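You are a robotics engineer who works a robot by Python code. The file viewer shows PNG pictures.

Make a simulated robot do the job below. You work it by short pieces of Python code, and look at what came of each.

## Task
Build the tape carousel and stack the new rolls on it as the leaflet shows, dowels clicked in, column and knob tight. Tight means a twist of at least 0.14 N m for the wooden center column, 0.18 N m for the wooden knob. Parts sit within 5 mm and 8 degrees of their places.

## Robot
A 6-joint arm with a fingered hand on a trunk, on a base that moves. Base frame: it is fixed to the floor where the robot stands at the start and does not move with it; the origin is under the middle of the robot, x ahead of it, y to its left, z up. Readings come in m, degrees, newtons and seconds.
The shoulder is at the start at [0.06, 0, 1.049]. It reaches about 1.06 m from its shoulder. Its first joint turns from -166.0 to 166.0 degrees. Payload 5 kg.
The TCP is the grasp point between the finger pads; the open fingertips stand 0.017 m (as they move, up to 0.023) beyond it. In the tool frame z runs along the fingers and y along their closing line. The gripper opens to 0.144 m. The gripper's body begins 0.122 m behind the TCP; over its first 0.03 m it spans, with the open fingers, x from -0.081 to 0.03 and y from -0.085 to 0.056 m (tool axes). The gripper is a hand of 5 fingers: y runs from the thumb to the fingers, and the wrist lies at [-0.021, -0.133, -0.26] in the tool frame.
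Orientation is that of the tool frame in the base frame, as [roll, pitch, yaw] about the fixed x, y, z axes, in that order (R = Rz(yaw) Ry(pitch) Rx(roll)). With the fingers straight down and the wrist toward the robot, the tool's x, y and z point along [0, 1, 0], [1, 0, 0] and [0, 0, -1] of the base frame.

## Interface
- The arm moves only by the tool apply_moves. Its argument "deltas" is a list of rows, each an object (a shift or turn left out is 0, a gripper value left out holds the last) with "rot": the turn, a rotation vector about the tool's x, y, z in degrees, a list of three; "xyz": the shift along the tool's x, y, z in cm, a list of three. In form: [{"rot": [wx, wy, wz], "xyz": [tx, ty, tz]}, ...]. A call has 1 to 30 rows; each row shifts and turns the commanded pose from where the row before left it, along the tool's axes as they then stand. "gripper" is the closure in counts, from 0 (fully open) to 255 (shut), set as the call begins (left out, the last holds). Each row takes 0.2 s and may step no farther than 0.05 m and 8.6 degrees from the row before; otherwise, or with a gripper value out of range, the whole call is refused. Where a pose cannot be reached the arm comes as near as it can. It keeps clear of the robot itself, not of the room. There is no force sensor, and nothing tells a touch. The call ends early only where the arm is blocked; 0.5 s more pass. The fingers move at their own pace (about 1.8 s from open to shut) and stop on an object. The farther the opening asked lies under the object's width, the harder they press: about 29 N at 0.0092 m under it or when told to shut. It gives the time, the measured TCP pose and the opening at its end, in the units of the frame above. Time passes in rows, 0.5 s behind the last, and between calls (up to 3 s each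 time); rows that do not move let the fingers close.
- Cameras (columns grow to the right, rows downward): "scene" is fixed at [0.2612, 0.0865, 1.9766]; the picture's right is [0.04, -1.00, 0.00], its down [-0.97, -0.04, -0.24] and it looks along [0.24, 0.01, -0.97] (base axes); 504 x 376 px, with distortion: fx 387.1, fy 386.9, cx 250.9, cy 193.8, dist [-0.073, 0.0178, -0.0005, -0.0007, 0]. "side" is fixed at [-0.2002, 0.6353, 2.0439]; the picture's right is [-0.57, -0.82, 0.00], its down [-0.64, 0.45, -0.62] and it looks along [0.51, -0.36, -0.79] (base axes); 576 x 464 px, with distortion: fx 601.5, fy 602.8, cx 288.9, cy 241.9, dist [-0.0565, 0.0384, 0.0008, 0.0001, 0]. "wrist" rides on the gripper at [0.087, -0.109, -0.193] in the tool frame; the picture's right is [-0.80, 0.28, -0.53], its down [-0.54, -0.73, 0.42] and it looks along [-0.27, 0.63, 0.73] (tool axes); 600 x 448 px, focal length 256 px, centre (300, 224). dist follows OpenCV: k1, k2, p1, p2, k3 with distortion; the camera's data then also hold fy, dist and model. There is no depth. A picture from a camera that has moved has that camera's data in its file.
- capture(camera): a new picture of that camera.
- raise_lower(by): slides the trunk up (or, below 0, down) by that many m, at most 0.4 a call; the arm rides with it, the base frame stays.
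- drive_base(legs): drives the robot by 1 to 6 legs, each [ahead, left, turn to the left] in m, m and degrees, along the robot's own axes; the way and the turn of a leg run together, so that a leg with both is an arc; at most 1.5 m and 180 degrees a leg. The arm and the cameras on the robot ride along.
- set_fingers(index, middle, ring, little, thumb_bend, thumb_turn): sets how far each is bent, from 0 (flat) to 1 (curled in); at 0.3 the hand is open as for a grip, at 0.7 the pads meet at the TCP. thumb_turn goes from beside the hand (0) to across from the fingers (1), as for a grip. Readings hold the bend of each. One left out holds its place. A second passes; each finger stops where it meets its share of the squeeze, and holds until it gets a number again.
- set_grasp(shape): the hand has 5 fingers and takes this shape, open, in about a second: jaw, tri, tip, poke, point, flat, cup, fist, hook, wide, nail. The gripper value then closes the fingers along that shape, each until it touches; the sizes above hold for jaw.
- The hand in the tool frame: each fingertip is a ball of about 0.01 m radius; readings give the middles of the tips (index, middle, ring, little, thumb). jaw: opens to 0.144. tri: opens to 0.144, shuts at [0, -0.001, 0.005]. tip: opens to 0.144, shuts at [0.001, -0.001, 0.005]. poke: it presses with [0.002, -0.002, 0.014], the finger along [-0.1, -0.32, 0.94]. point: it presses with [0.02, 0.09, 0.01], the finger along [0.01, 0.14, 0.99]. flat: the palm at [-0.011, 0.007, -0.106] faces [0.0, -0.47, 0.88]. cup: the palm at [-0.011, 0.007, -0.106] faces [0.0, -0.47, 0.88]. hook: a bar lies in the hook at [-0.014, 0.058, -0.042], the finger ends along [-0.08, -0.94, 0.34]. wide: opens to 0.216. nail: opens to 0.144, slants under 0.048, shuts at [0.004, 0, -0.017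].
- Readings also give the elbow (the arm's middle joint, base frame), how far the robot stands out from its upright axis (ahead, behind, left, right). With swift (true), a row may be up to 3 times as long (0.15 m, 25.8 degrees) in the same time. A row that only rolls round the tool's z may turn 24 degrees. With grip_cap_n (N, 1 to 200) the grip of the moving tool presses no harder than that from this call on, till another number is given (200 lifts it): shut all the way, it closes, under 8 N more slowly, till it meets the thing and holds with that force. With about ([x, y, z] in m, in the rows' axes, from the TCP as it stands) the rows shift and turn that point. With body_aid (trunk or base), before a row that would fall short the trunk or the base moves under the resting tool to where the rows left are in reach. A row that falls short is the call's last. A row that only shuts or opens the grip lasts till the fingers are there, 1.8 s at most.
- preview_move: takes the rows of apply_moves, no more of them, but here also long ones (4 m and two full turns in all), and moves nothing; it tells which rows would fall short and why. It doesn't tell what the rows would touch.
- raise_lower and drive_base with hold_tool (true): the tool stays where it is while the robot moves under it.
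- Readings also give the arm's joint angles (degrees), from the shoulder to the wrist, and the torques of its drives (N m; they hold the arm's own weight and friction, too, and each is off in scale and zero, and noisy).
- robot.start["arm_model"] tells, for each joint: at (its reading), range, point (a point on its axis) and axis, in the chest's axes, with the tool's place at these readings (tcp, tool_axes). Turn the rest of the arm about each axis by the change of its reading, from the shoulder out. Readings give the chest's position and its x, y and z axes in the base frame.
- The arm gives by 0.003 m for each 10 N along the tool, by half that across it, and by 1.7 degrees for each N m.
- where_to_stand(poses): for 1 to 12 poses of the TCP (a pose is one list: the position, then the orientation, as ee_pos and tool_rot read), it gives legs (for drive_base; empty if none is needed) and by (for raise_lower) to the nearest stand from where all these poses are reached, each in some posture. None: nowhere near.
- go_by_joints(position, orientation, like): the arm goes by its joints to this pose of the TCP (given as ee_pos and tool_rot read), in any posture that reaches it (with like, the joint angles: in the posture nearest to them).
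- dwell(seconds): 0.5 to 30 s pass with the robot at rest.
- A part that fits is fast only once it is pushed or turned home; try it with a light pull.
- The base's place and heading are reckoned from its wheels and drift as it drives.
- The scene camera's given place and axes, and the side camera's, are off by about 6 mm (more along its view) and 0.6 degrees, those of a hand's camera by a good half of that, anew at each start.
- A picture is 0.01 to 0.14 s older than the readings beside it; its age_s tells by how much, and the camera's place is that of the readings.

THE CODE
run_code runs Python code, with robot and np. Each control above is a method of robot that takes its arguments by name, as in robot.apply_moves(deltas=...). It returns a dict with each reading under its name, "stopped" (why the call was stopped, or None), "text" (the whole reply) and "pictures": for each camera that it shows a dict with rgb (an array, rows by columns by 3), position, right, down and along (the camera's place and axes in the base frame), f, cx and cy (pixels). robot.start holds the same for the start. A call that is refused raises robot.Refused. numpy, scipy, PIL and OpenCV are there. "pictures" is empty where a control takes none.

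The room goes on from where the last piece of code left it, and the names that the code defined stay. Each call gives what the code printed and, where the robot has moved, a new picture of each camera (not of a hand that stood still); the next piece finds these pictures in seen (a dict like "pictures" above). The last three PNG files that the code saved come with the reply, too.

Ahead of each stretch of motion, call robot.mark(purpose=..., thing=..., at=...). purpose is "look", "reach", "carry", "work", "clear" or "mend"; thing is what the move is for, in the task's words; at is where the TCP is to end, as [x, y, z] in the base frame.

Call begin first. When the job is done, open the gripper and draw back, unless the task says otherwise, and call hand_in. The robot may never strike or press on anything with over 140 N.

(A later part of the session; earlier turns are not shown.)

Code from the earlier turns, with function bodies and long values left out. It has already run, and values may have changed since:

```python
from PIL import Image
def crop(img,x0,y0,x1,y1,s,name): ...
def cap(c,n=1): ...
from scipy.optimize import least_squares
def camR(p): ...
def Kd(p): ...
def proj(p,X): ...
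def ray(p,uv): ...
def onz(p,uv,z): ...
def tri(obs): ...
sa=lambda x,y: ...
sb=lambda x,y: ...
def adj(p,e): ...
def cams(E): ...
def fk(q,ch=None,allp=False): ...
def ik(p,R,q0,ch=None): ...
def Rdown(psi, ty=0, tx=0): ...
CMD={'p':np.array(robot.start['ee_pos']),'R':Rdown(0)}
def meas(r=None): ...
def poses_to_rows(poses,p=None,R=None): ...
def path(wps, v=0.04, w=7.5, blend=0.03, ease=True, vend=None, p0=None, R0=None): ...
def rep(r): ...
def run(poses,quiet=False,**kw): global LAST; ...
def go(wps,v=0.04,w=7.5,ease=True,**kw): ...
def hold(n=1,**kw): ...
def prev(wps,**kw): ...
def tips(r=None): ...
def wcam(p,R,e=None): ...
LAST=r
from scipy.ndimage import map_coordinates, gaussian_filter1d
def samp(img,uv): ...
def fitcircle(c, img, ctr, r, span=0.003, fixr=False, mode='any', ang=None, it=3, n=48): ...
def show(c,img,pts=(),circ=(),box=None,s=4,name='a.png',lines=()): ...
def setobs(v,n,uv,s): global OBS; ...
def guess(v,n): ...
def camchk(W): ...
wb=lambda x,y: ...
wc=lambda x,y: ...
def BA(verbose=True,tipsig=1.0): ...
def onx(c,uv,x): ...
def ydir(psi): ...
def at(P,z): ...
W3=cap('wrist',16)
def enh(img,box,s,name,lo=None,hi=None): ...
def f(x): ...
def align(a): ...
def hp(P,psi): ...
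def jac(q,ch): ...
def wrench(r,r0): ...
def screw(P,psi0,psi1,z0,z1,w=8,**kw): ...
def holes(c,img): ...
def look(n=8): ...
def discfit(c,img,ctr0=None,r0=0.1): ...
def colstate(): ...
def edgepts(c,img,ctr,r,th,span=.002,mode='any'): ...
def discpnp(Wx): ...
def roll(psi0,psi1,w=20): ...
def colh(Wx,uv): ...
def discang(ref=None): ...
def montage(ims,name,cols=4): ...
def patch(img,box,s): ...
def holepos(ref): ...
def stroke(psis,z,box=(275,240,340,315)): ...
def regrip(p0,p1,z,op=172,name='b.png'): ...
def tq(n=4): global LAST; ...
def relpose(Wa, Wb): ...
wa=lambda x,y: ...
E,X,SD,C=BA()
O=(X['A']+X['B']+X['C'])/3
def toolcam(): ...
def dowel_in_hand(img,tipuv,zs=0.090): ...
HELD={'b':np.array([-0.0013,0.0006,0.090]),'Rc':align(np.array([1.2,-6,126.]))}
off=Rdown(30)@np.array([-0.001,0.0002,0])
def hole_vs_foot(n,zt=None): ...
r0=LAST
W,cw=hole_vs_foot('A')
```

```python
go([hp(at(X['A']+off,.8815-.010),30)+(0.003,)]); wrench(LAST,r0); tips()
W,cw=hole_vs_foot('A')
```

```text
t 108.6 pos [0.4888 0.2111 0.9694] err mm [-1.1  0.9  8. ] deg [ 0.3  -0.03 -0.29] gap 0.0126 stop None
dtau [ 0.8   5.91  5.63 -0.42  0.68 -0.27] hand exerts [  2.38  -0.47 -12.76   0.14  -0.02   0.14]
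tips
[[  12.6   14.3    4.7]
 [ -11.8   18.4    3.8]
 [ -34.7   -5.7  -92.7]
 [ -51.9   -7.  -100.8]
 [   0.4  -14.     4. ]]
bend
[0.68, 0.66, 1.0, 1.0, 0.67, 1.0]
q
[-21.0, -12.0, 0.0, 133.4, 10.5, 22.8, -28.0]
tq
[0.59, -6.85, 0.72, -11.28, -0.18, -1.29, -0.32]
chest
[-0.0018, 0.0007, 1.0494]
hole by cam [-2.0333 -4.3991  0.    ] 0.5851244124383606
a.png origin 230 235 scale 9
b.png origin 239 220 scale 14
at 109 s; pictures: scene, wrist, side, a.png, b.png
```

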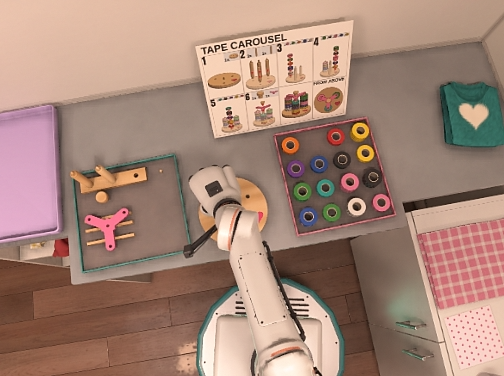

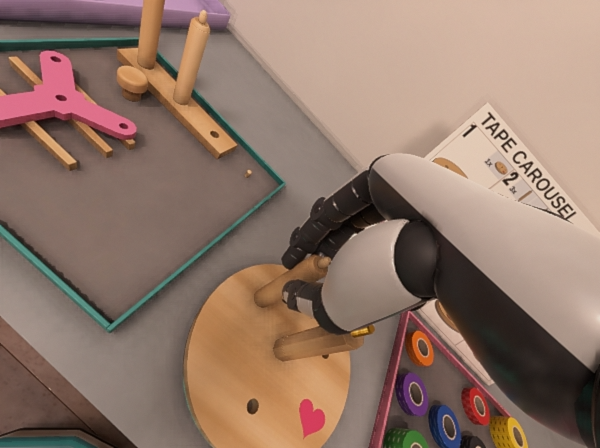

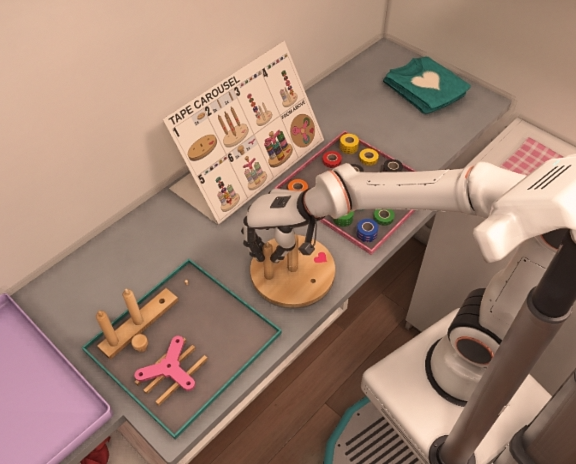

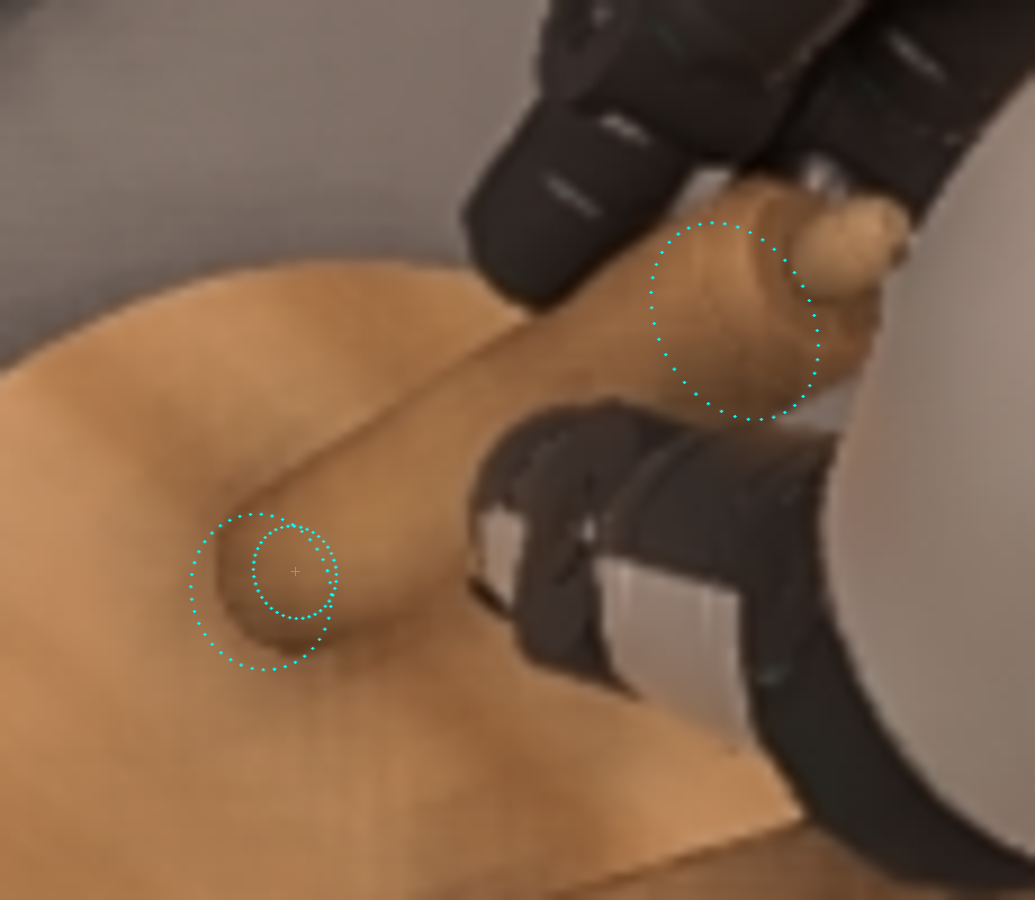

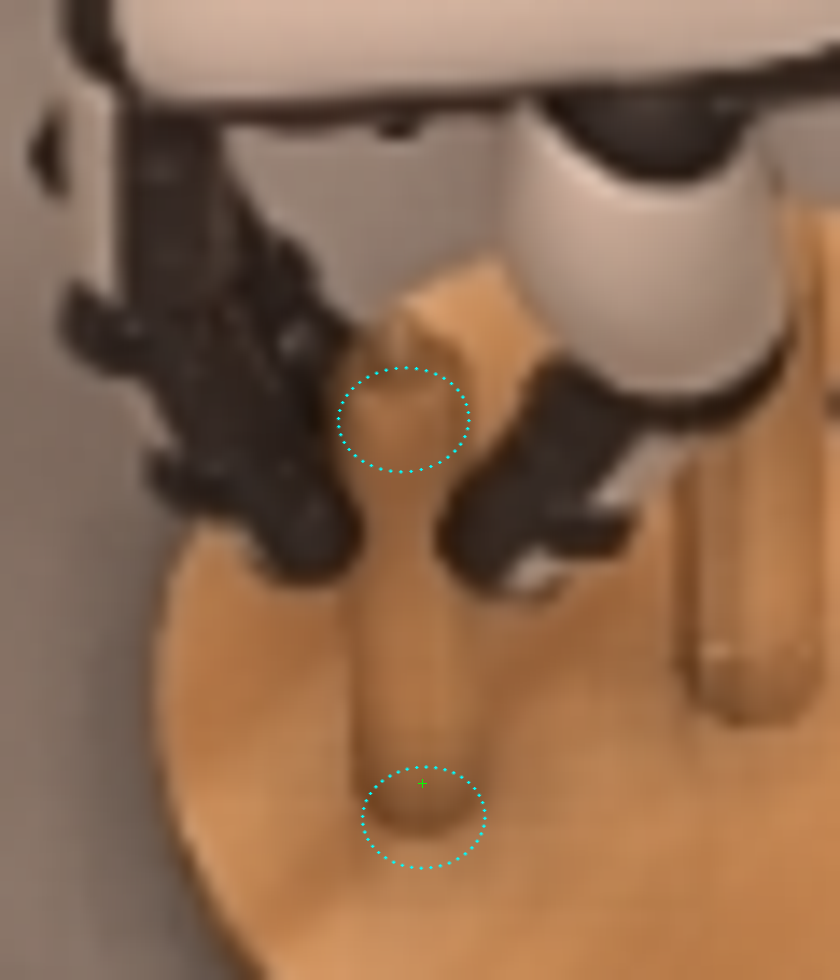

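```python
go([hp(at(X['A']+off,.8815-.013),30)+(0.003,)]); wrench(LAST,r0)
Wp=cap('wrist',8); Dp=cap('side',6)
go([hp(at(X['A']+off,.8815-.0005),30)+(0.005,)]); wrench(LAST,r0); tips()
W=cap('wrist',8); D=cap('side',6); holes(adj(D,E[1]),D['rgb'])
montage([patch(a['rgb'],(235,225,335,310),6) for a in (Dp,D)]+[patch(a['rgb'],(240,240,340,325),6) for a in (Wp,W)],'a.png',2)
```

```text
t 109.4 pos [0.4891 0.2112 0.969 ] err mm [-0.8  1.  10.6] deg [ 0.4  -0.2  -0.18] gap 0.0129 stop None
dtau [ 0.3   8.89  9.92 -0.78  0.93 -0.4 ] hand exerts [  2.78   0.47 -21.53   0.11  -0.52   0.  ]
t 110.8 pos [0.4891 0.212  0.9682] err mm [-0.8  1.8 -2.7] deg [ 0.15  0.23 -0.29] gap 0.0125 stop None
dtau [-0.92 -1.28 -1.54  0.2  -0.45  0.11] hand exerts [ 0.63  2.13  1.89 -0.08 -0.15 -0.08]
tips
[[  13.3   14.4    4.6]
 [ -13.    18.8    6.1]
 [ -34.7   -5.7  -92.7]
 [ -51.9   -7.  -100.8]
 [   0.6  -13.8    2.5]]
bend
[0.68, 0.66, 1.0, 1.0, 0.67, 1.0]
q
[-21.1, -12.1, 0.0, 133.2, 9.5, 23.5, -27.3]
tq
[-1.13, -14.04, 0.09, -18.45, 0.44, -2.42, 0.06]
chest
[0.0004, 0.0014, 1.0483]
  A [-2.2  2. ] r 8.5 res 0.24 ang 2.4;  B [-7.1  0.4] r 8.8 res 0.52 ang -4.8;  C [ 0.2 -0.1] r 5.9 res 0.15 ang 0.1;
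at 111 s; pictures: scene, wrist, side, a.png
```

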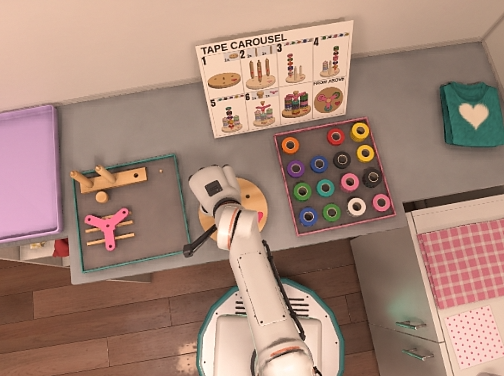

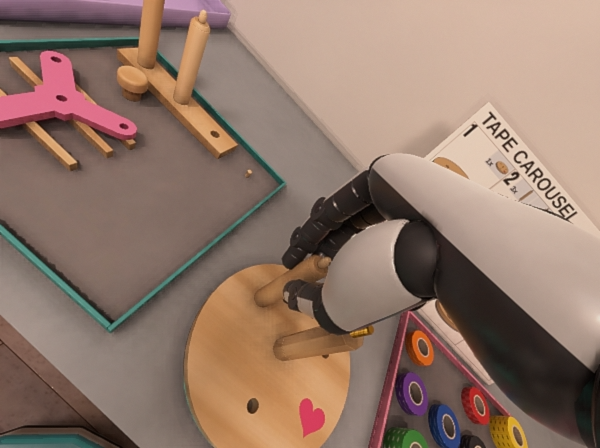

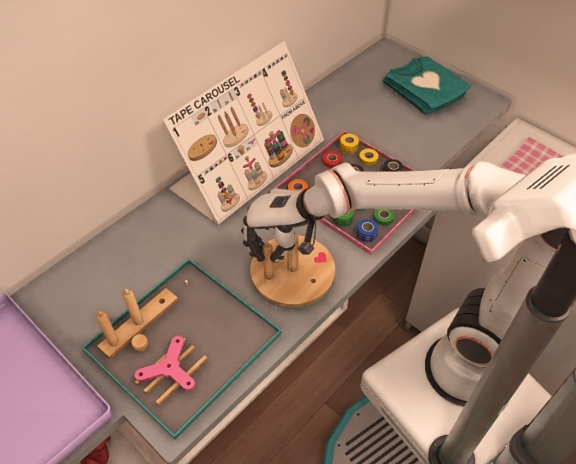

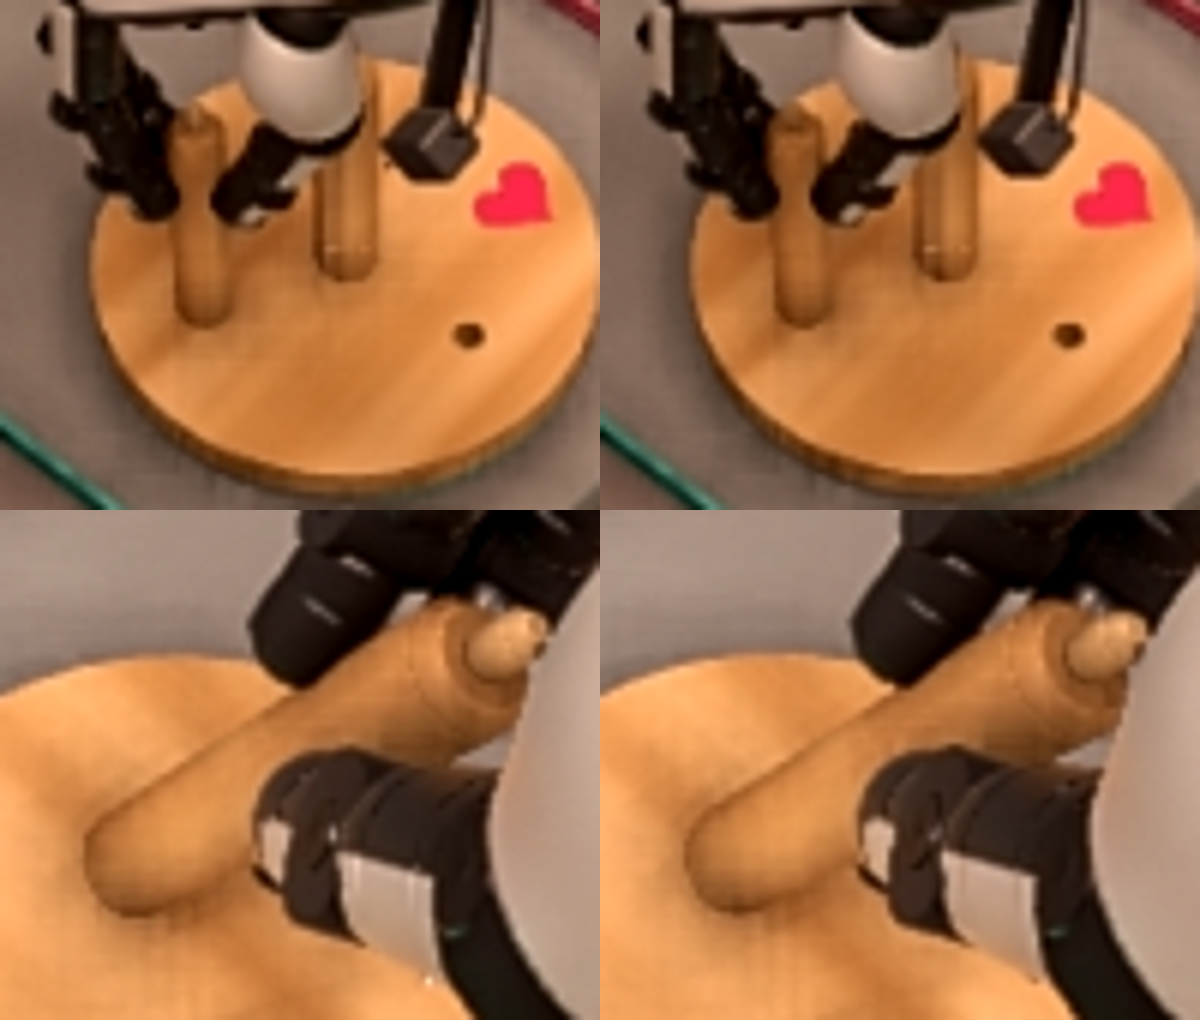

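```python
def release_up(z=1.045,op=178):
    # ease off the pull, open, then rise
    run([(CMD['p']-[0,0,.002],CMD['R'])]*3,gripper=op,quiet=True)
robot.mark(purpose='clear',thing='dowel',at=at(CMD['p'],1.045).tolist())
release_up()
g=X['d2']-0.004*ydir(30)
robot.mark(purpose='reach',thing='dowel',at=at(g,0.968).tolist())
go([(at(CMD['p'],1.045),None,0.03),(at(g,1.04),Rdown(30)),(at(g,0.968),Rdown(30),0.022)]); tips()
W=cap('wrist',10); cw=adj(W,E[2]); c=toolcam()
_=show(cw,W['rgb'],pts=[X['d2']],circ=[(at(X['d2'],.880),.0103),(at(X['d2'],.988),.0103)],box=(230,235,345,335),s=9,name='a.png')
```

```text
t 116.8 pos [0.5581 0.5158 0.9682] err mm [ 0.6 -0.5  0.2] deg [-0.1   0.17 -0.3 ] gap 0.0456 stop None
tips
[[ 13.   30.8   6. ]
 [-12.8  32.4   5.5]
 [-34.8 -10.2 -79.4]
 [-51.3 -12.5 -87.7]
 [  0.5 -33.1   4. ]]
bend
[0.58, 0.58, 0.95, 0.96, 0.57, 1.0]
q
[-47.6, 25.7, 0.0, 86.7, -29.5, 39.0, 20.9]
tq
[-0.39, -29.08, 0.34, -17.08, -0.7, -1.95, -0.1]
chest
[0.0008, 0.0018, 1.0481]
a.png origin 230 235 scale 9
at 117 s; pictures: scene, wrist, side, a.png
```

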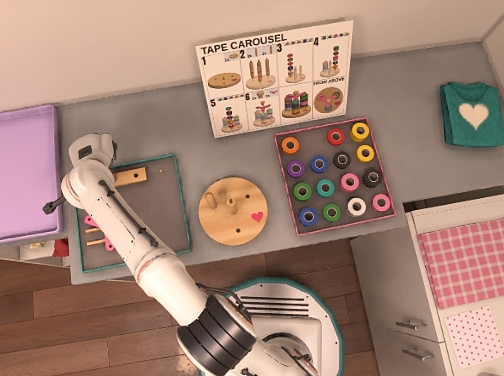

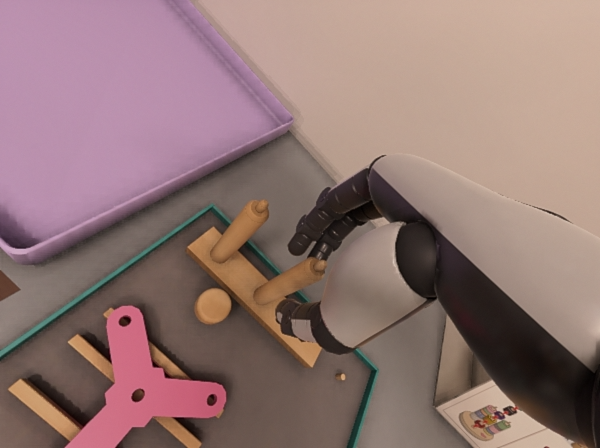

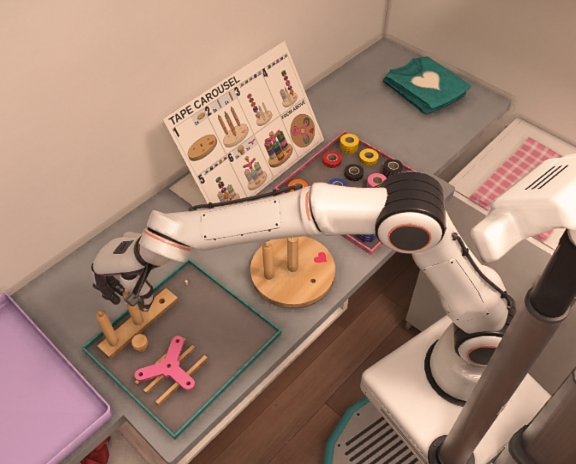

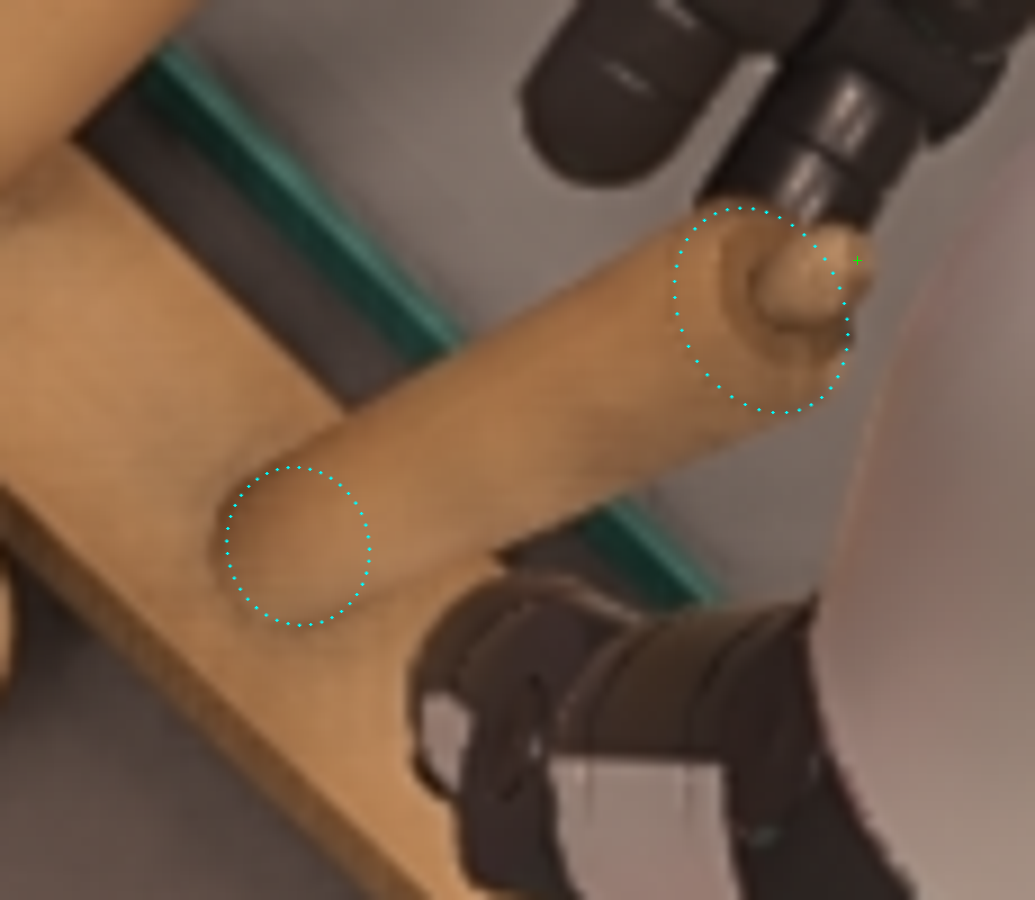

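```python
hold(1,gripper=255); tips()
g=X['B']-0.004*ydir(30)
robot.mark(purpose='carry',thing='dowel',at=at(g,0.969).tolist())
go([(at(CMD['p'],1.01),None,0.018),([0.56,0.40,1.042],None),([0.545,0.20,1.042],None),(at(g,1.035),None,0.03),(at(g,0.994),None,0.018)]); tips()
def dowel_view(n):
    W=cap('wrist',14); cw=adj(W,E[2]); D=cap('side',6); cd=adj(D,E[1]); S=cap('scene',4); cs=adj(S,E[0]); holes(cw,W['rgb'])
    zb=CMD['p'][2]+.001-.0875
    _=show(cw,W['rgb'],pts=[X[n],at(X[n],zb+.124)],circ=[(at(X[n],zb),.0103),(at(X[n],zb+.108),.0103),(X[n],.006)],box=(230,235,345,335),s=9,name='a.png')
    u=proj(cd,X[n]); _=show(cd,D['rgb'],pts=[X[n],at(X[n],zb+.124)],circ=[(at(X[n],zb),.0103),(at(X[n],zb+.108),.0103)],box=(u[0]-30,u[1]-55,u[0]+30,u[1]+15),s=14,name='b.png')
    enh(W['rgb'],(230,235,345,335),9,'c.png')
    return W,cw,cd
W,cw,cd=dowel_view('B')
```

```text
t 118.9 pos [0.5581 0.5158 0.9679] err mm [ 0.6 -0.5 -0.1] deg [-0.19  0.12 -0.3 ] gap 0.0137 stop None
tips
[[ 14.   17.6   5.4]
 [-13.    9.2   4.9]
 [-34.6  -9.2 -81.7]
 [-50.9 -10.5 -91.8]
 [  0.7 -17.9   3.2]]
bend
[0.66, 0.7, 0.97, 0.98, 0.65, 1.0]
q
[-47.6, 25.7, 0.0, 86.7, -29.5, 39.0, 20.9]
tq
[-0.65, -28.81, 0.32, -16.86, -0.79, -2.01, -0.04]
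chest
[0.0008, 0.0019, 1.0481]
t 123.6 pos [0.5236 0.11   0.9952] err mm [ 1.7 -0.3  1.2] deg [-0.1   0.17 -0.3 ] gap 0.0106 stop None
tips
[[ 12.4  16.8   6.3]
 [-13.    9.1   5.1]
 [-35.   -8.1 -92.9]
 [-52.2  -7.5 -99.9]
 [  0.8 -16.7   2.7]]
bend
[0.66, 0.7, 1.0, 1.0, 0.65, 1.0]
q
[-4.1, -10.6, 0.0, 127.2, 18.8, 37.9, -55.3]
tq
[-0.87, -14.13, 0.28, -17.2, 0.8, -1.33, -0.04]
chest
[-0.0002, 0.0013, 1.0496]
  A [-1.6 -2.4] r 8.7 res 0.48 ang 1.1;  B [-1.3  1.3] r 6.2 res 0.59 ang 0.0;  C [ 0.5 -1.2] r 6.2 res 0.07 ang 1.2;
a.png origin 230 235 scale 9
b.png origin 266 193 scale 14
at 124 s; pictures: scene, wrist, side, a.png, b.png, c.png
```

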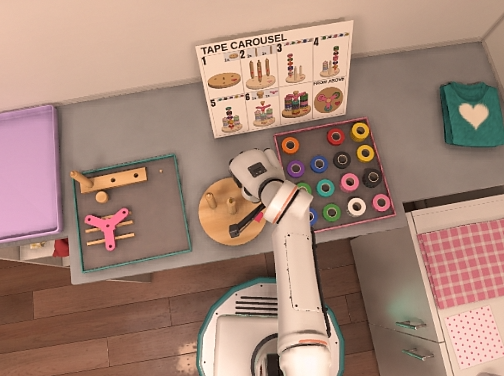

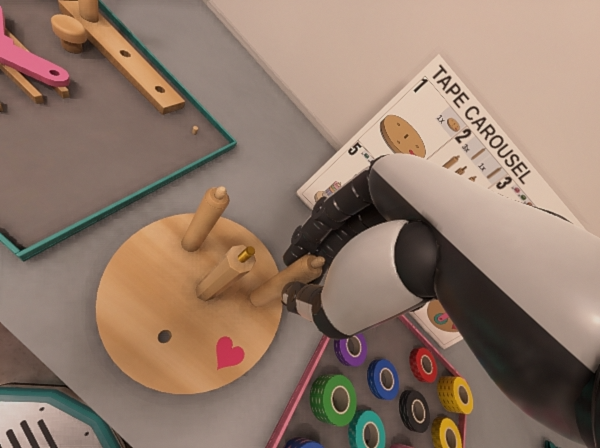

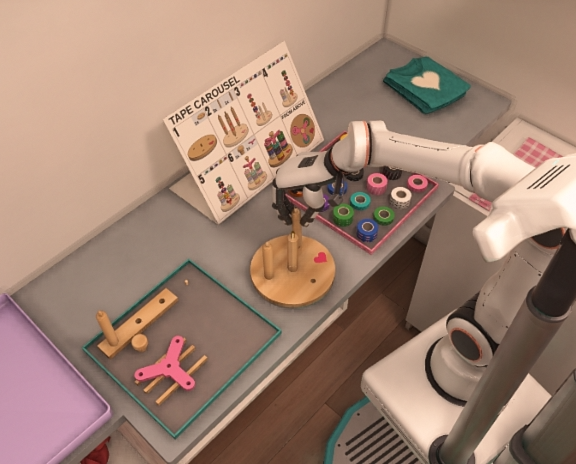

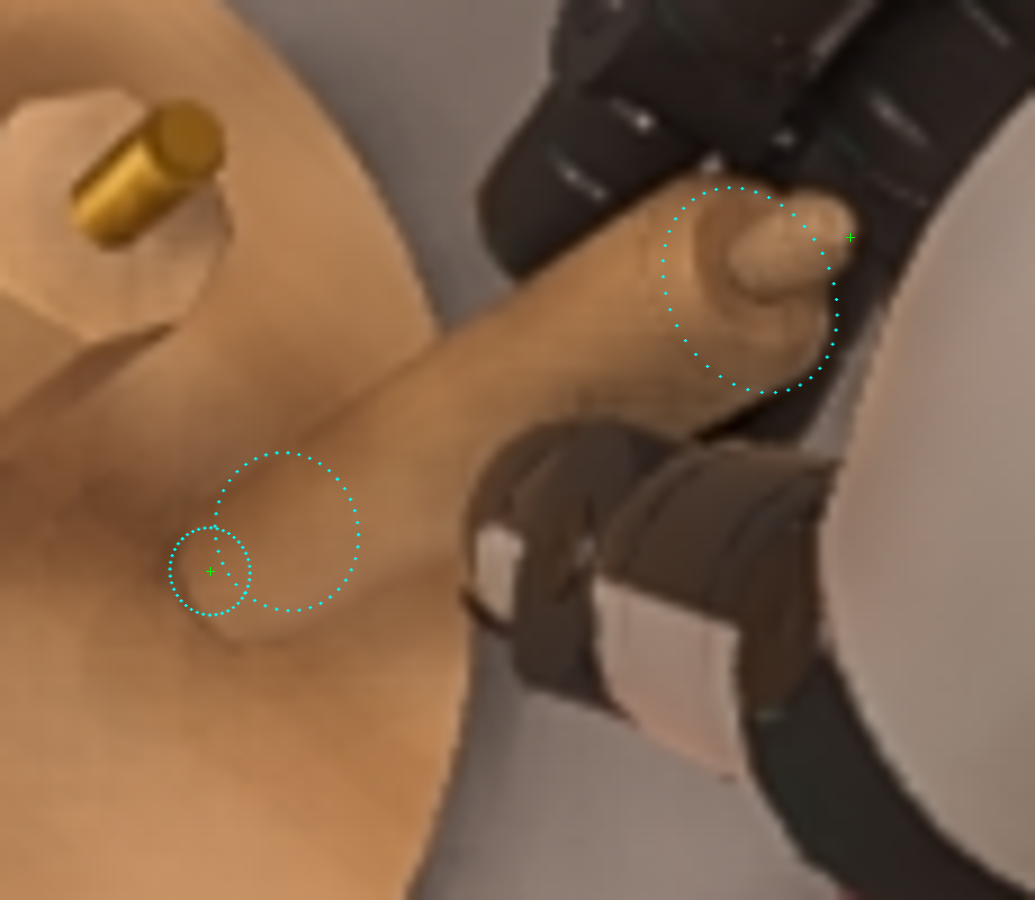

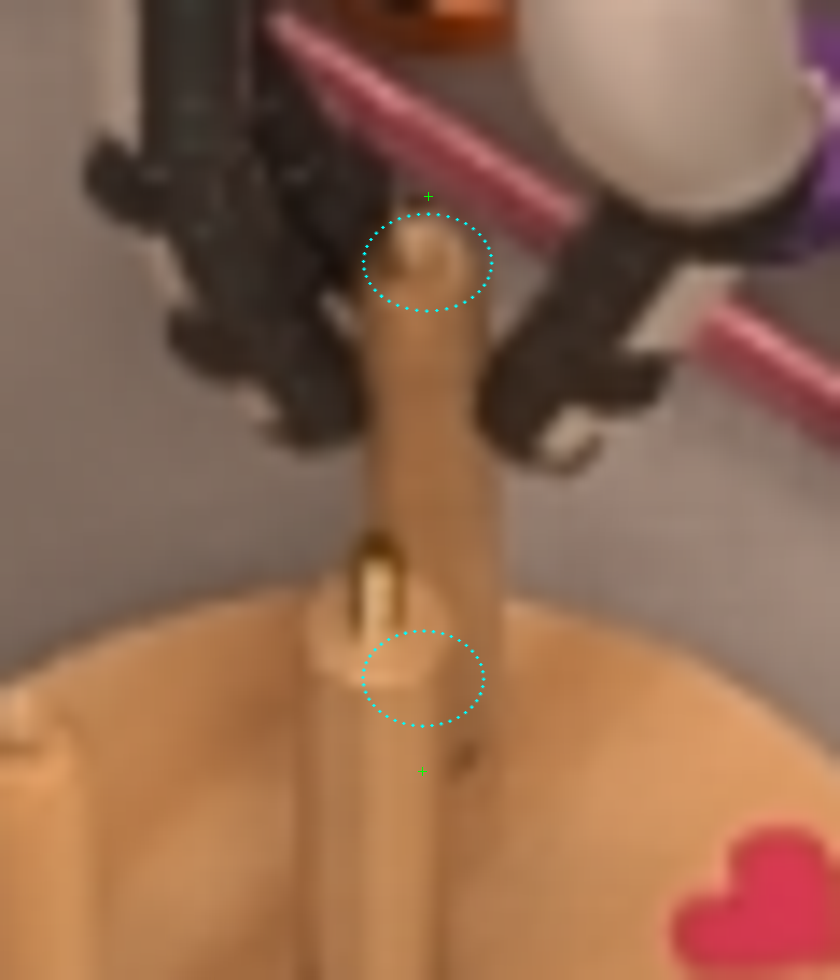

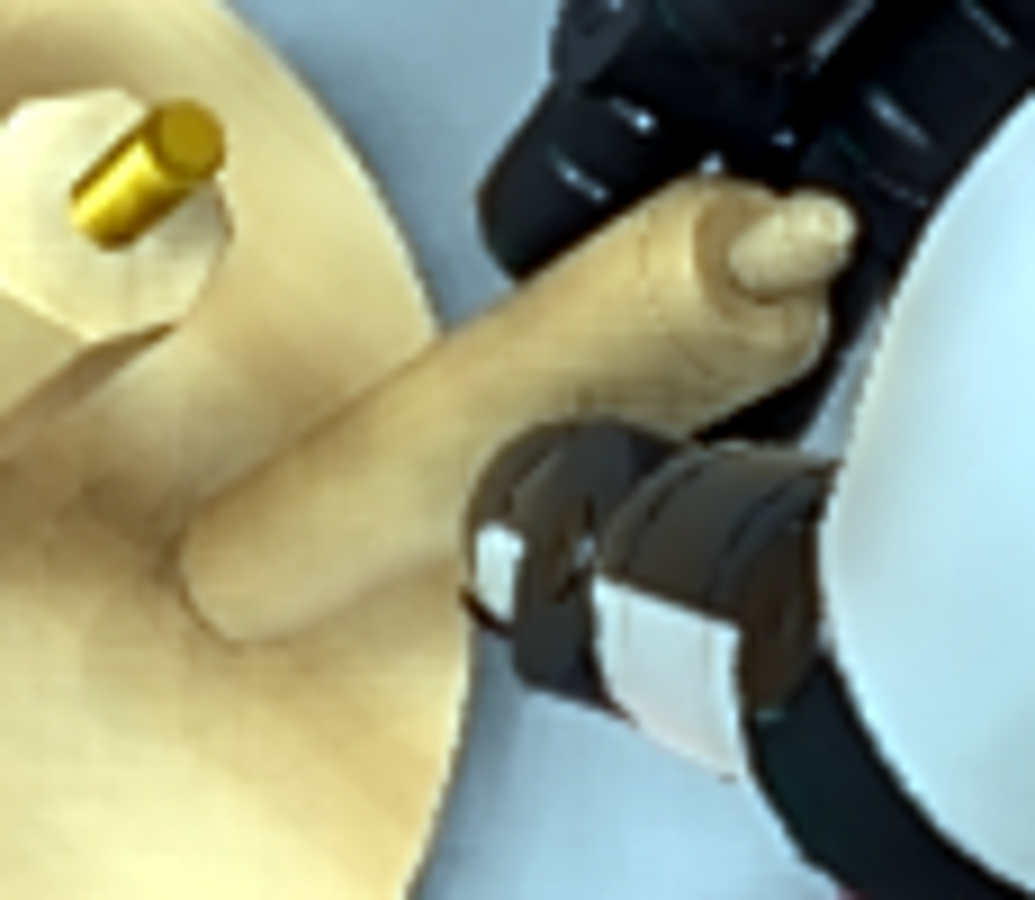

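```python
def fit_dowel(cw,cd,edge_w,foot_w,tip_w,edge_d,tip_d,zb0):
    def f(x):
        b=x[:3]; a=np.array([x[3],x[4],1]); a/=np.linalg.norm(a); r=[]
        for c,L,s in ((cw,edge_w,.0004),(cd,edge_d,.0007)):
            for u in L:
                n=np.cross(ray(c,u),a); r.append((abs((b-c['position'])@n)/np.linalg.norm(n)-x[5])/s)
        for u in foot_w:
            v=ray(cw,u); P=cw['position']+v*((b-cw['position'])@a)/(v@a); r.append((np.linalg.norm(P-b)-x[5])/.0004)
        r+=list((proj(cw,b+a*.123)-tip_w)/.5)
        if tip_d is not None: r+=list((proj(cd,b+a*.123)-tip_d)/.4)
        r+=[(x[5]-.0103)/.0003,(b[2]-zb0)/.0012]
        return np.array(r)
    s=least_squares(f,np.r_[CMD['p'][:2],zb0,0,0,.0103],x_scale=[.001]*3+[.01,.01,.001]); x=s.x
    # express in the tool frame that the hand camera itself implies
    c=toolcam(); Rt=camR(cw).T@camR(c); pt=cw['position']-Rt@c['position']
    a=np.array([x[3],x[4],1]); a/=np.linalg.norm(a)
    print('cost',s.cost,'r',x[5],'foot',x[:3],'tool foot',Rt.T@(x[:3]-pt)*1000,'axis',-Rt.T@a,'tool vs cmd',(pt-CMD['p'])*1000)
    return Rt.T@(x[:3]-pt),-Rt.T@a,x[:3]
wa=lambda x,y:np.array([230+x/9,235+y/9]); da=lambda x,y:np.array([266+x/14,193+y/14])
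def cw_by_disc(W,cw):
    # shift the camera so that the base's rim sits where it is known to be
    th=np.arange(0,360,3.); u=proj(cw,O+.1*np.c_[np.cos(np.radians(th)),np.sin(np.radians(th)),0*th]); ok=((u[:,0]<270)|(u[:,1]>345)&(u[:,0]<320))&(u[:,1]<444)&(u[:,0]>3)
    ctr,r,res,k=fitcircle(cw,W['rgb'],O,.1,span=.004,ang=th[ok]); print('rim',(ctr-O)*1000,r,res)
    c=dict(cw); c['position']=O+(cw['position']-ctr)*.1/r; return c
O=(X['A']+X['B']+X['C'])/3
cw2=cw_by_disc(W,cw); holes(cw2,W['rgb'])
b,a,bw=fit_dowel(cw2,cd,[wa(*p) for p in [(300,440),(440,335),(520,283),(640,205),(330,612),(440,565),(700,435),(780,395)]],[wa(*p) for p in [(183,560),(190,600),(230,640)]],wa(832,225),[da(*p) for p in [(497,450),(503,600),(370,470)]],da(420,232),0.9952-.0875)
print((bw-X['B'])*1000)
```

```text
rim [ 0.7427 -1.3182  0.    ] 0.10064318552449247 0.08504110452869917
  A [ 2.4 -7.1] r 7.2 res 0.54 ang -4.2;  B [-2.5  2.8] r 6.1 res 0.52 ang 0.4;  C [0.1 0.3] r 6.1 res 0.07 ang -0.2;
cost 12.250781355549613 r 0.010753902388803012 foot [0.5182 0.1131 0.9083] tool foot [ 4.468  -2.3861 84.0188] axis [-0.001  -0.0368  0.9993] tool vs cmd [ 0.5547  0.3983 -1.6865]
[-7.1888  0.8019 26.8158]
at 124 s; pictures: none, as the robot has not moved
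```

```python
def sil(c,img,b,a,r,ts,side,span=.003):
    # silhouette points of a rod: search across the predicted outline
    out=[]
    for t in ts:
        P=b+a*t; n=np.cross(a,P-c['position']); n/=np.linalg.norm(n); rs=r+np.linspace(-span,span,61)
        U=proj(c,P+side*n*rs[:,None]); g=np.linalg.norm(gaussian_filter1d(samp(img,U),2,axis=0,order=1),axis=1); j=g.argmax()
        out.append((rs[j],U[j],g[j]))
    return out
Z=np.array([0,0,1.])
for side in (1,-1): print(side,np.round([o[0]*1000 for o in sil(cw2,W['rgb'],X['A'],Z,.0105,np.arange(.01,.11,.01),side)],1))
for side in (1,-1): print('d1',side,np.round([o[0]*1000 for o in sil(C['W3'],W3['rgb'],at(X['d1'],.88),Z,.0105,np.arange(.01,.11,.01),side)],1))
_=show(cw2,W['rgb'],pts=[at(X['A'],.8815+.123),at(O,.8815+.135)],circ=[(X['A'],.0107),(at(X['A'],.8815+.108),.0107),(at(O,.8815+.115),.0123),(bw,.0107),(X['B'],.006)],box=(170,175,340,325),s=7,name='a.png')
```

```text
1 [ 9.4  9.2 10.9 10.8 10.8 10.9 10.7 10.6 10.6 10.7]
-1 [11.3 11.3 11.2 10.9 10.9 11.  11.  10.9 11.  10.9]
d1 1 [10.5 10.2 10.8 10.6 10.3 10.6 10.6 10.6 10.5 10.4]
d1 -1 [ 9.6 11.7 11.5 11.4 11.6 11.4 11.6 11.5 11.4 11.5]
a.png origin 170 175 scale 7
at 124 s; pictures: a.png
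```

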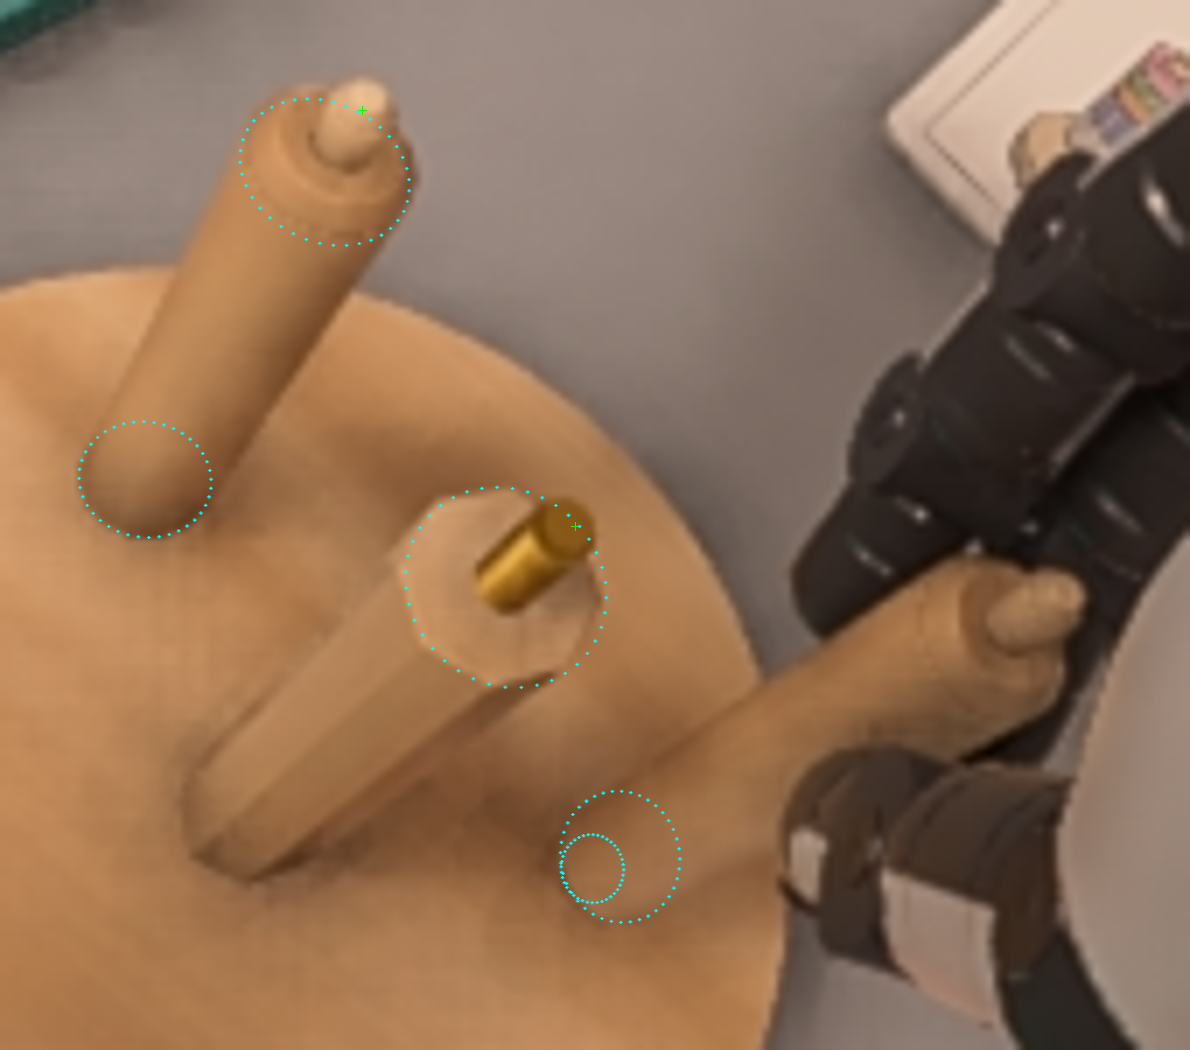

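```python
def fit_dowel(cw,cd,edge_w,foot_w,tip_w,edge_d,tip_d,zb0):
    def f(x):
        b=x[:3]; a=np.array([x[3],x[4],1]); a/=np.linalg.norm(a); r=[]
        for c,L,s in ((cw,edge_w,.0004),(cd,edge_d,.0007)):
            for u in L:
                n=np.cross(ray(c,u),a); r.append((abs((b-c['position'])@n)/np.linalg.norm(n)-.0109)/s)
        for u in foot_w:
            v=ray(cw,u); P=cw['position']+v*((b-cw['position'])@a)/(v@a); r.append((np.linalg.norm(P-b)-.0103)/.0004)
        r+=list((proj(cw,b+a*.1265)-tip_w)/.5)
        if tip_d is not None: r+=list((proj(cd,b+a*.1265)-tip_d)/.5)
        r+=[(b[2]-zb0)/.001]
        return np.array(r)
    s=least_squares(f,np.r_[CMD['p'][:2],zb0,0,0],x_scale=[.001]*3+[.01,.01]); x=s.x
    c=toolcam(); Rt=camR(cw).T@camR(c); pt=cw['position']-Rt@c['position']
    a=np.array([x[3],x[4],1]); a/=np.linalg.norm(a)
    print('cost',s.cost,np.round(s.fun,1),'\nfoot',x[:3],'tool foot',Rt.T@(x[:3]-pt)*1000,'axis',-Rt.T@a,'tool vs cmd',(pt-CMD['p'])*1000)
    return CMD['R'].T@(x[:3]-CMD['p']),-CMD['R'].T@a,x[:3]
b,a,bw=fit_dowel(cw2,cd,[wa(*p) for p in [(300,440),(440,335),(520,283),(640,205),(330,612),(440,565),(700,435),(780,395)]],[wa(*p) for p in [(183,560),(190,600),(230,640)]],wa(832,225),[da(*p) for p in [(497,450),(503,600),(370,470)]],da(420,232),0.9065)
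print((bw-X['B'])*1000,b*1000,a)
HELD={'b':b,'Rc':align(a)}
go([hp(at(X['B'],.8815+.019),30)+(0.006,)]); tips()
W=cap('wrist',14); cw=adj(W,E[2]); cw2=cw_by_disc(W,cw); D=cap('side',6); cd=adj(D,E[1]); zb=.8815+.019; n='B'
_=show(cw2,W['rgb'],pts=[X[n],at(X[n],zb+.1265)],circ=[(at(X[n],zb),.0103),(at(X[n],zb+.109),.011),(X[n],.006)],box=(230,235,345,335),s=9,name='a.png')
u=proj(cd,X[n]); _=show(cd,D['rgb'],pts=[X[n],at(X[n],zb+.1265)],circ=[(at(X[n],zb),.011),(at(X[n],zb+.109),.011)],box=(u[0]-30,u[1]-55,u[0]+30,u[1]+15),s=14,name='b.png')
enh(W['rgb'],(230,235,345,335),9,'c.png')
```

```text
cost 9.590219191070677 [-2.1  0.9  0.6  0.3 -2.3  0.1  0.7  0.9 -0.6 -0.1 -0.6 -0.7  0.3  0.7 -0.5  0.3  0.7 -2.  -0.3] 
foot [0.5187 0.113  0.9062] tool foot [ 4.1076 -1.9885 86.119 ] axis [-0.0086 -0.0266  0.9996] tool vs cmd [ 0.5547  0.3983 -1.6865]
[-6.6646  0.6787 24.716 ] [ 3.92   -1.4324 87.8144] [-0.0116 -0.0283  0.9995]
t 124.7 pos [0.5258 0.1084 0.9891] err mm [-1.1  0.9  0.8] deg [ 0.06  0.17 -0.11] gap 0.0096 stop None
tips
[[ 13.4  16.6   4.8]
 [-13.    9.1   5.1]
 [-35.   -8.1 -92.9]
 [-52.2  -7.5 -99.9]
 [ -1.3 -16.8   3. ]]
bend
[0.67, 0.7, 1.0, 1.0, 0.65, 1.0]
q
[-2.6, -10.1, 0.0, 128.0, 24.7, 36.7, -60.9]
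tq
[-0.03, -13.66, 0.44, -16.56, 1.05, -1.0, -0.04]
chest
[-0.0001, 0.0013, 1.0496]
rim [-0.4478  0.9156  0.    ] 0.10037211015534973 0.07291616506570342
a.png origin 230 235 scale 9
b.png origin 266 193 scale 14
at 125 s; pictures: scene, wrist, side, a.png, b.png, c.png
```

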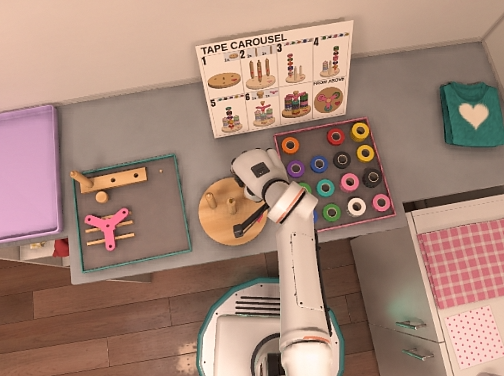

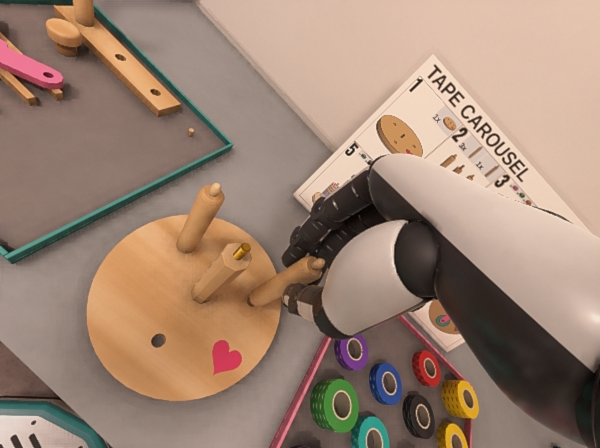

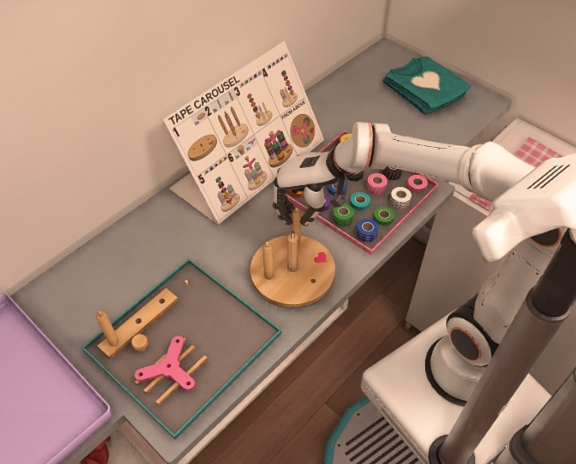

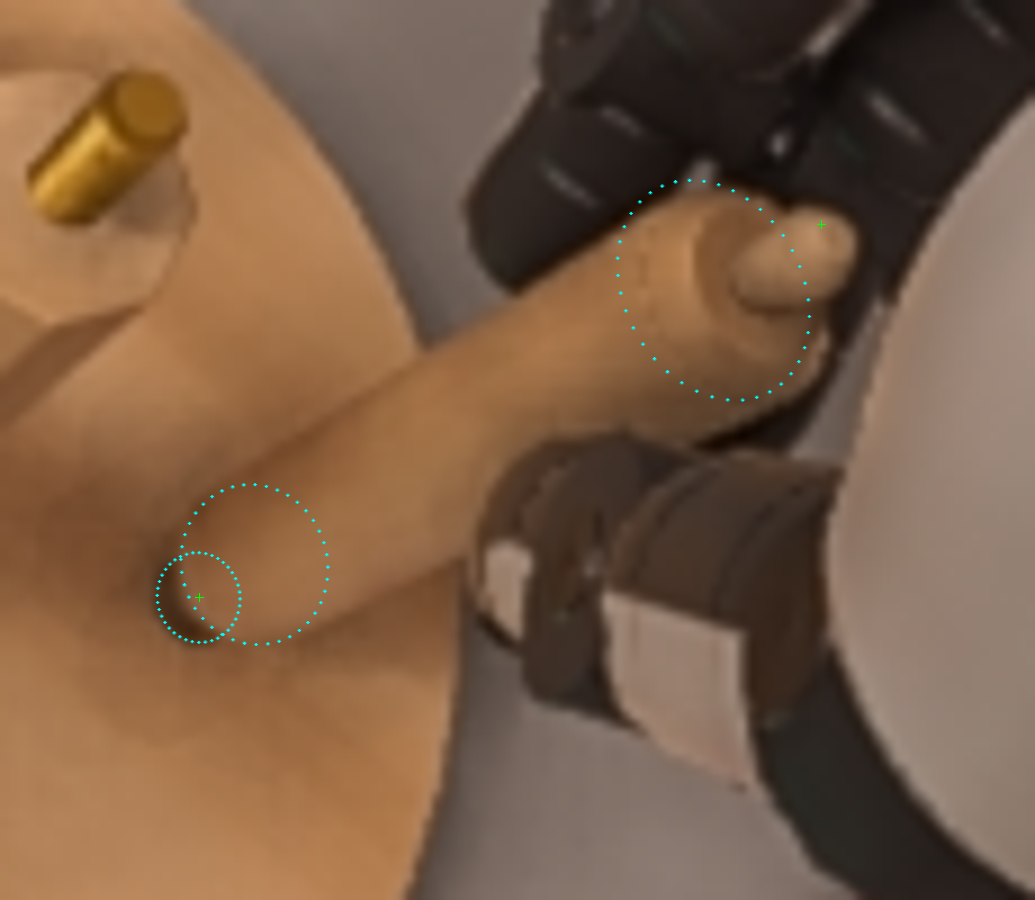

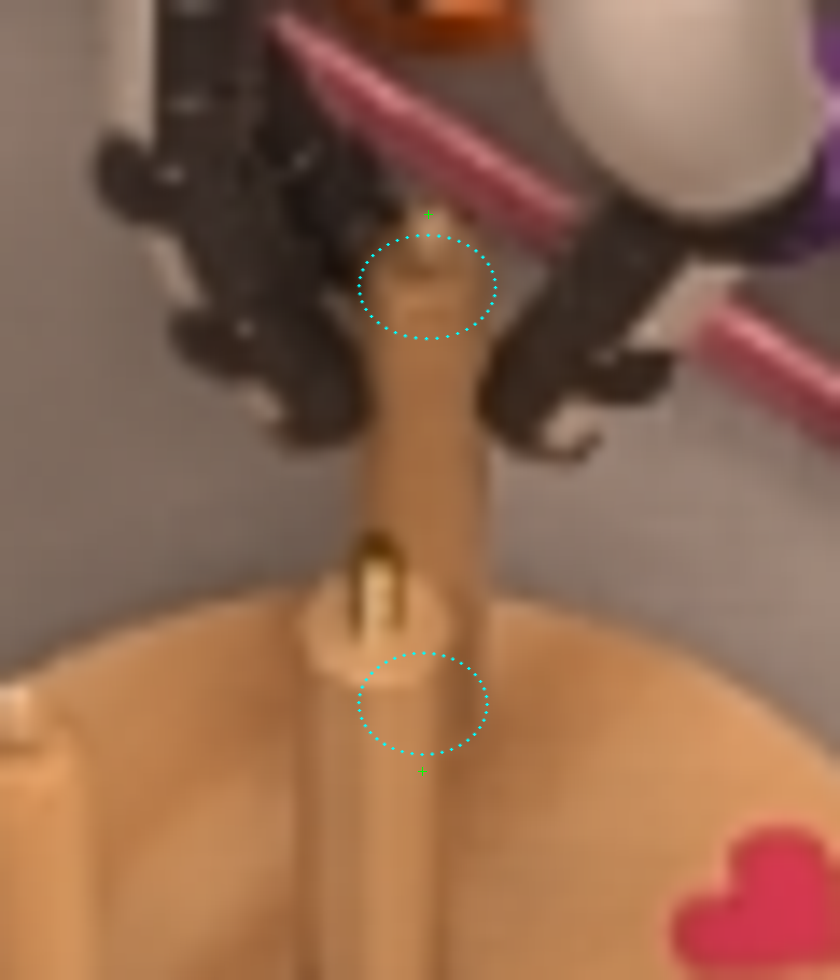

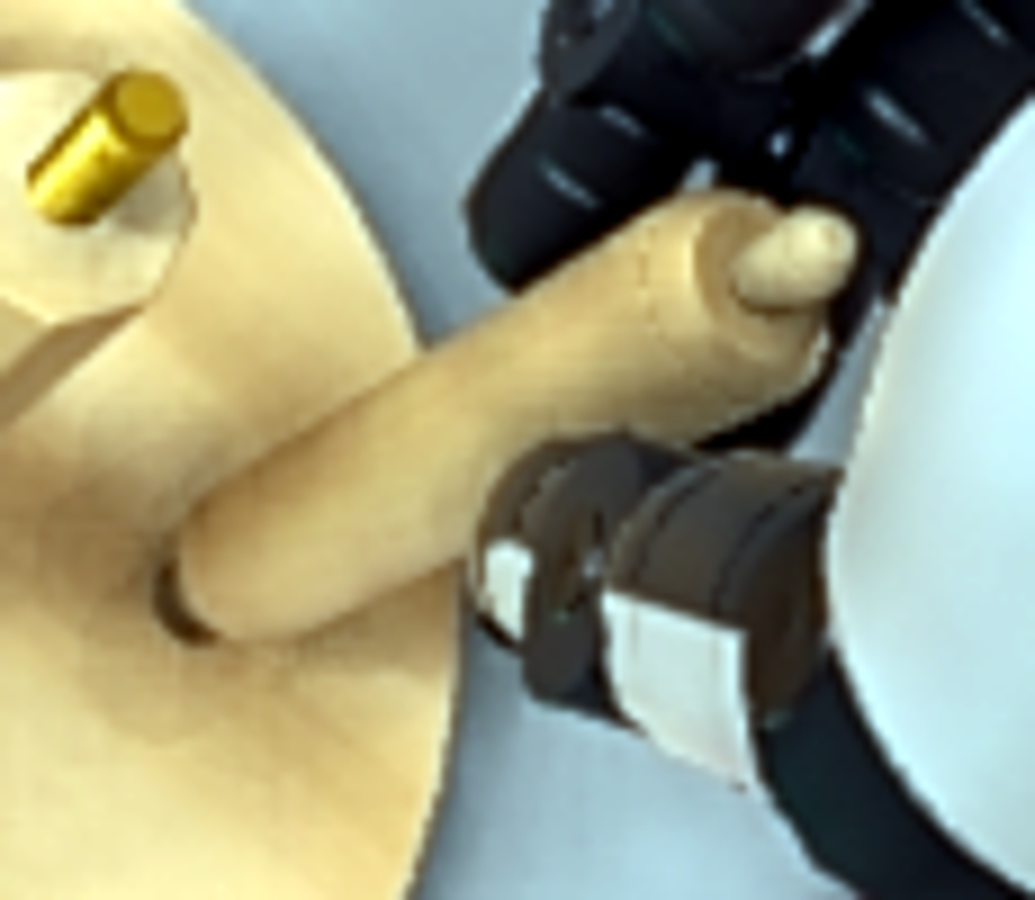

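```python
r0=LAST
go([hp(at(X['B'],.8815+.005),30)+(0.004,)]); wrench(LAST,r0); tips()
def dv2(n,zb):
    W=cap('wrist',10); cw=adj(W,E[2]); cw2=cw_by_disc(W,cw); D=cap('side',4); cd=adj(D,E[1])
    a=show(cw2,W['rgb'],pts=[X[n],at(X[n],zb+.1265)],circ=[(at(X[n],zb),.0103),(at(X[n],zb+.109),.011)],box=(230,235,345,335),s=7,name=None)
    u=np.round(proj(cd,X[n])); b=show(cd,D['rgb'],pts=[X[n],at(X[n],zb+.1265)],circ=[(at(X[n],zb),.011),(at(X[n],zb+.109),.011)],box=(u[0]-25,u[1]-55,u[0]+25,u[1]+15),s=10,name=None)
    Image.fromarray(np.hstack([a,b])).save('a.png'); return W,cw2
W,cw2=dv2('B',.8865)
```

```text
t 126.1 pos [0.5255 0.1082 0.9761] err mm [-1.4  0.7  1.8] deg [ 0.01  0.26 -0.31] gap 0.0099 stop None
dtau [ 0.16  0.54  1.95 -0.25  0.08 -0.1 ] hand exerts [-1.55 -0.62 -2.41  0.02 -0.26 -0.03]
tips
[[ 13.4  16.6   4.8]
 [-13.    9.1   5.1]
 [-35.   -8.1 -92.9]
 [-52.2  -7.5 -99.9]
 [ -1.3 -16.8   3. ]]
bend
[0.67, 0.7, 1.0, 1.0, 0.65, 1.0]
q
[-2.5, -9.0, 0.0, 129.0, 27.1, 34.9, -62.6]
tq
[0.13, -13.12, 0.33, -14.61, 0.8, -0.92, -0.14]
chest
[-0.0004, 0.0012, 1.0496]
rim [0.2165 0.4052 0.    ] 0.10037726390687168 0.07756283383113238
None origin 230 235 scale 7
None origin 271 193 scale 10
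at 126 s; pictures: scene, wrist, side, a.png
```

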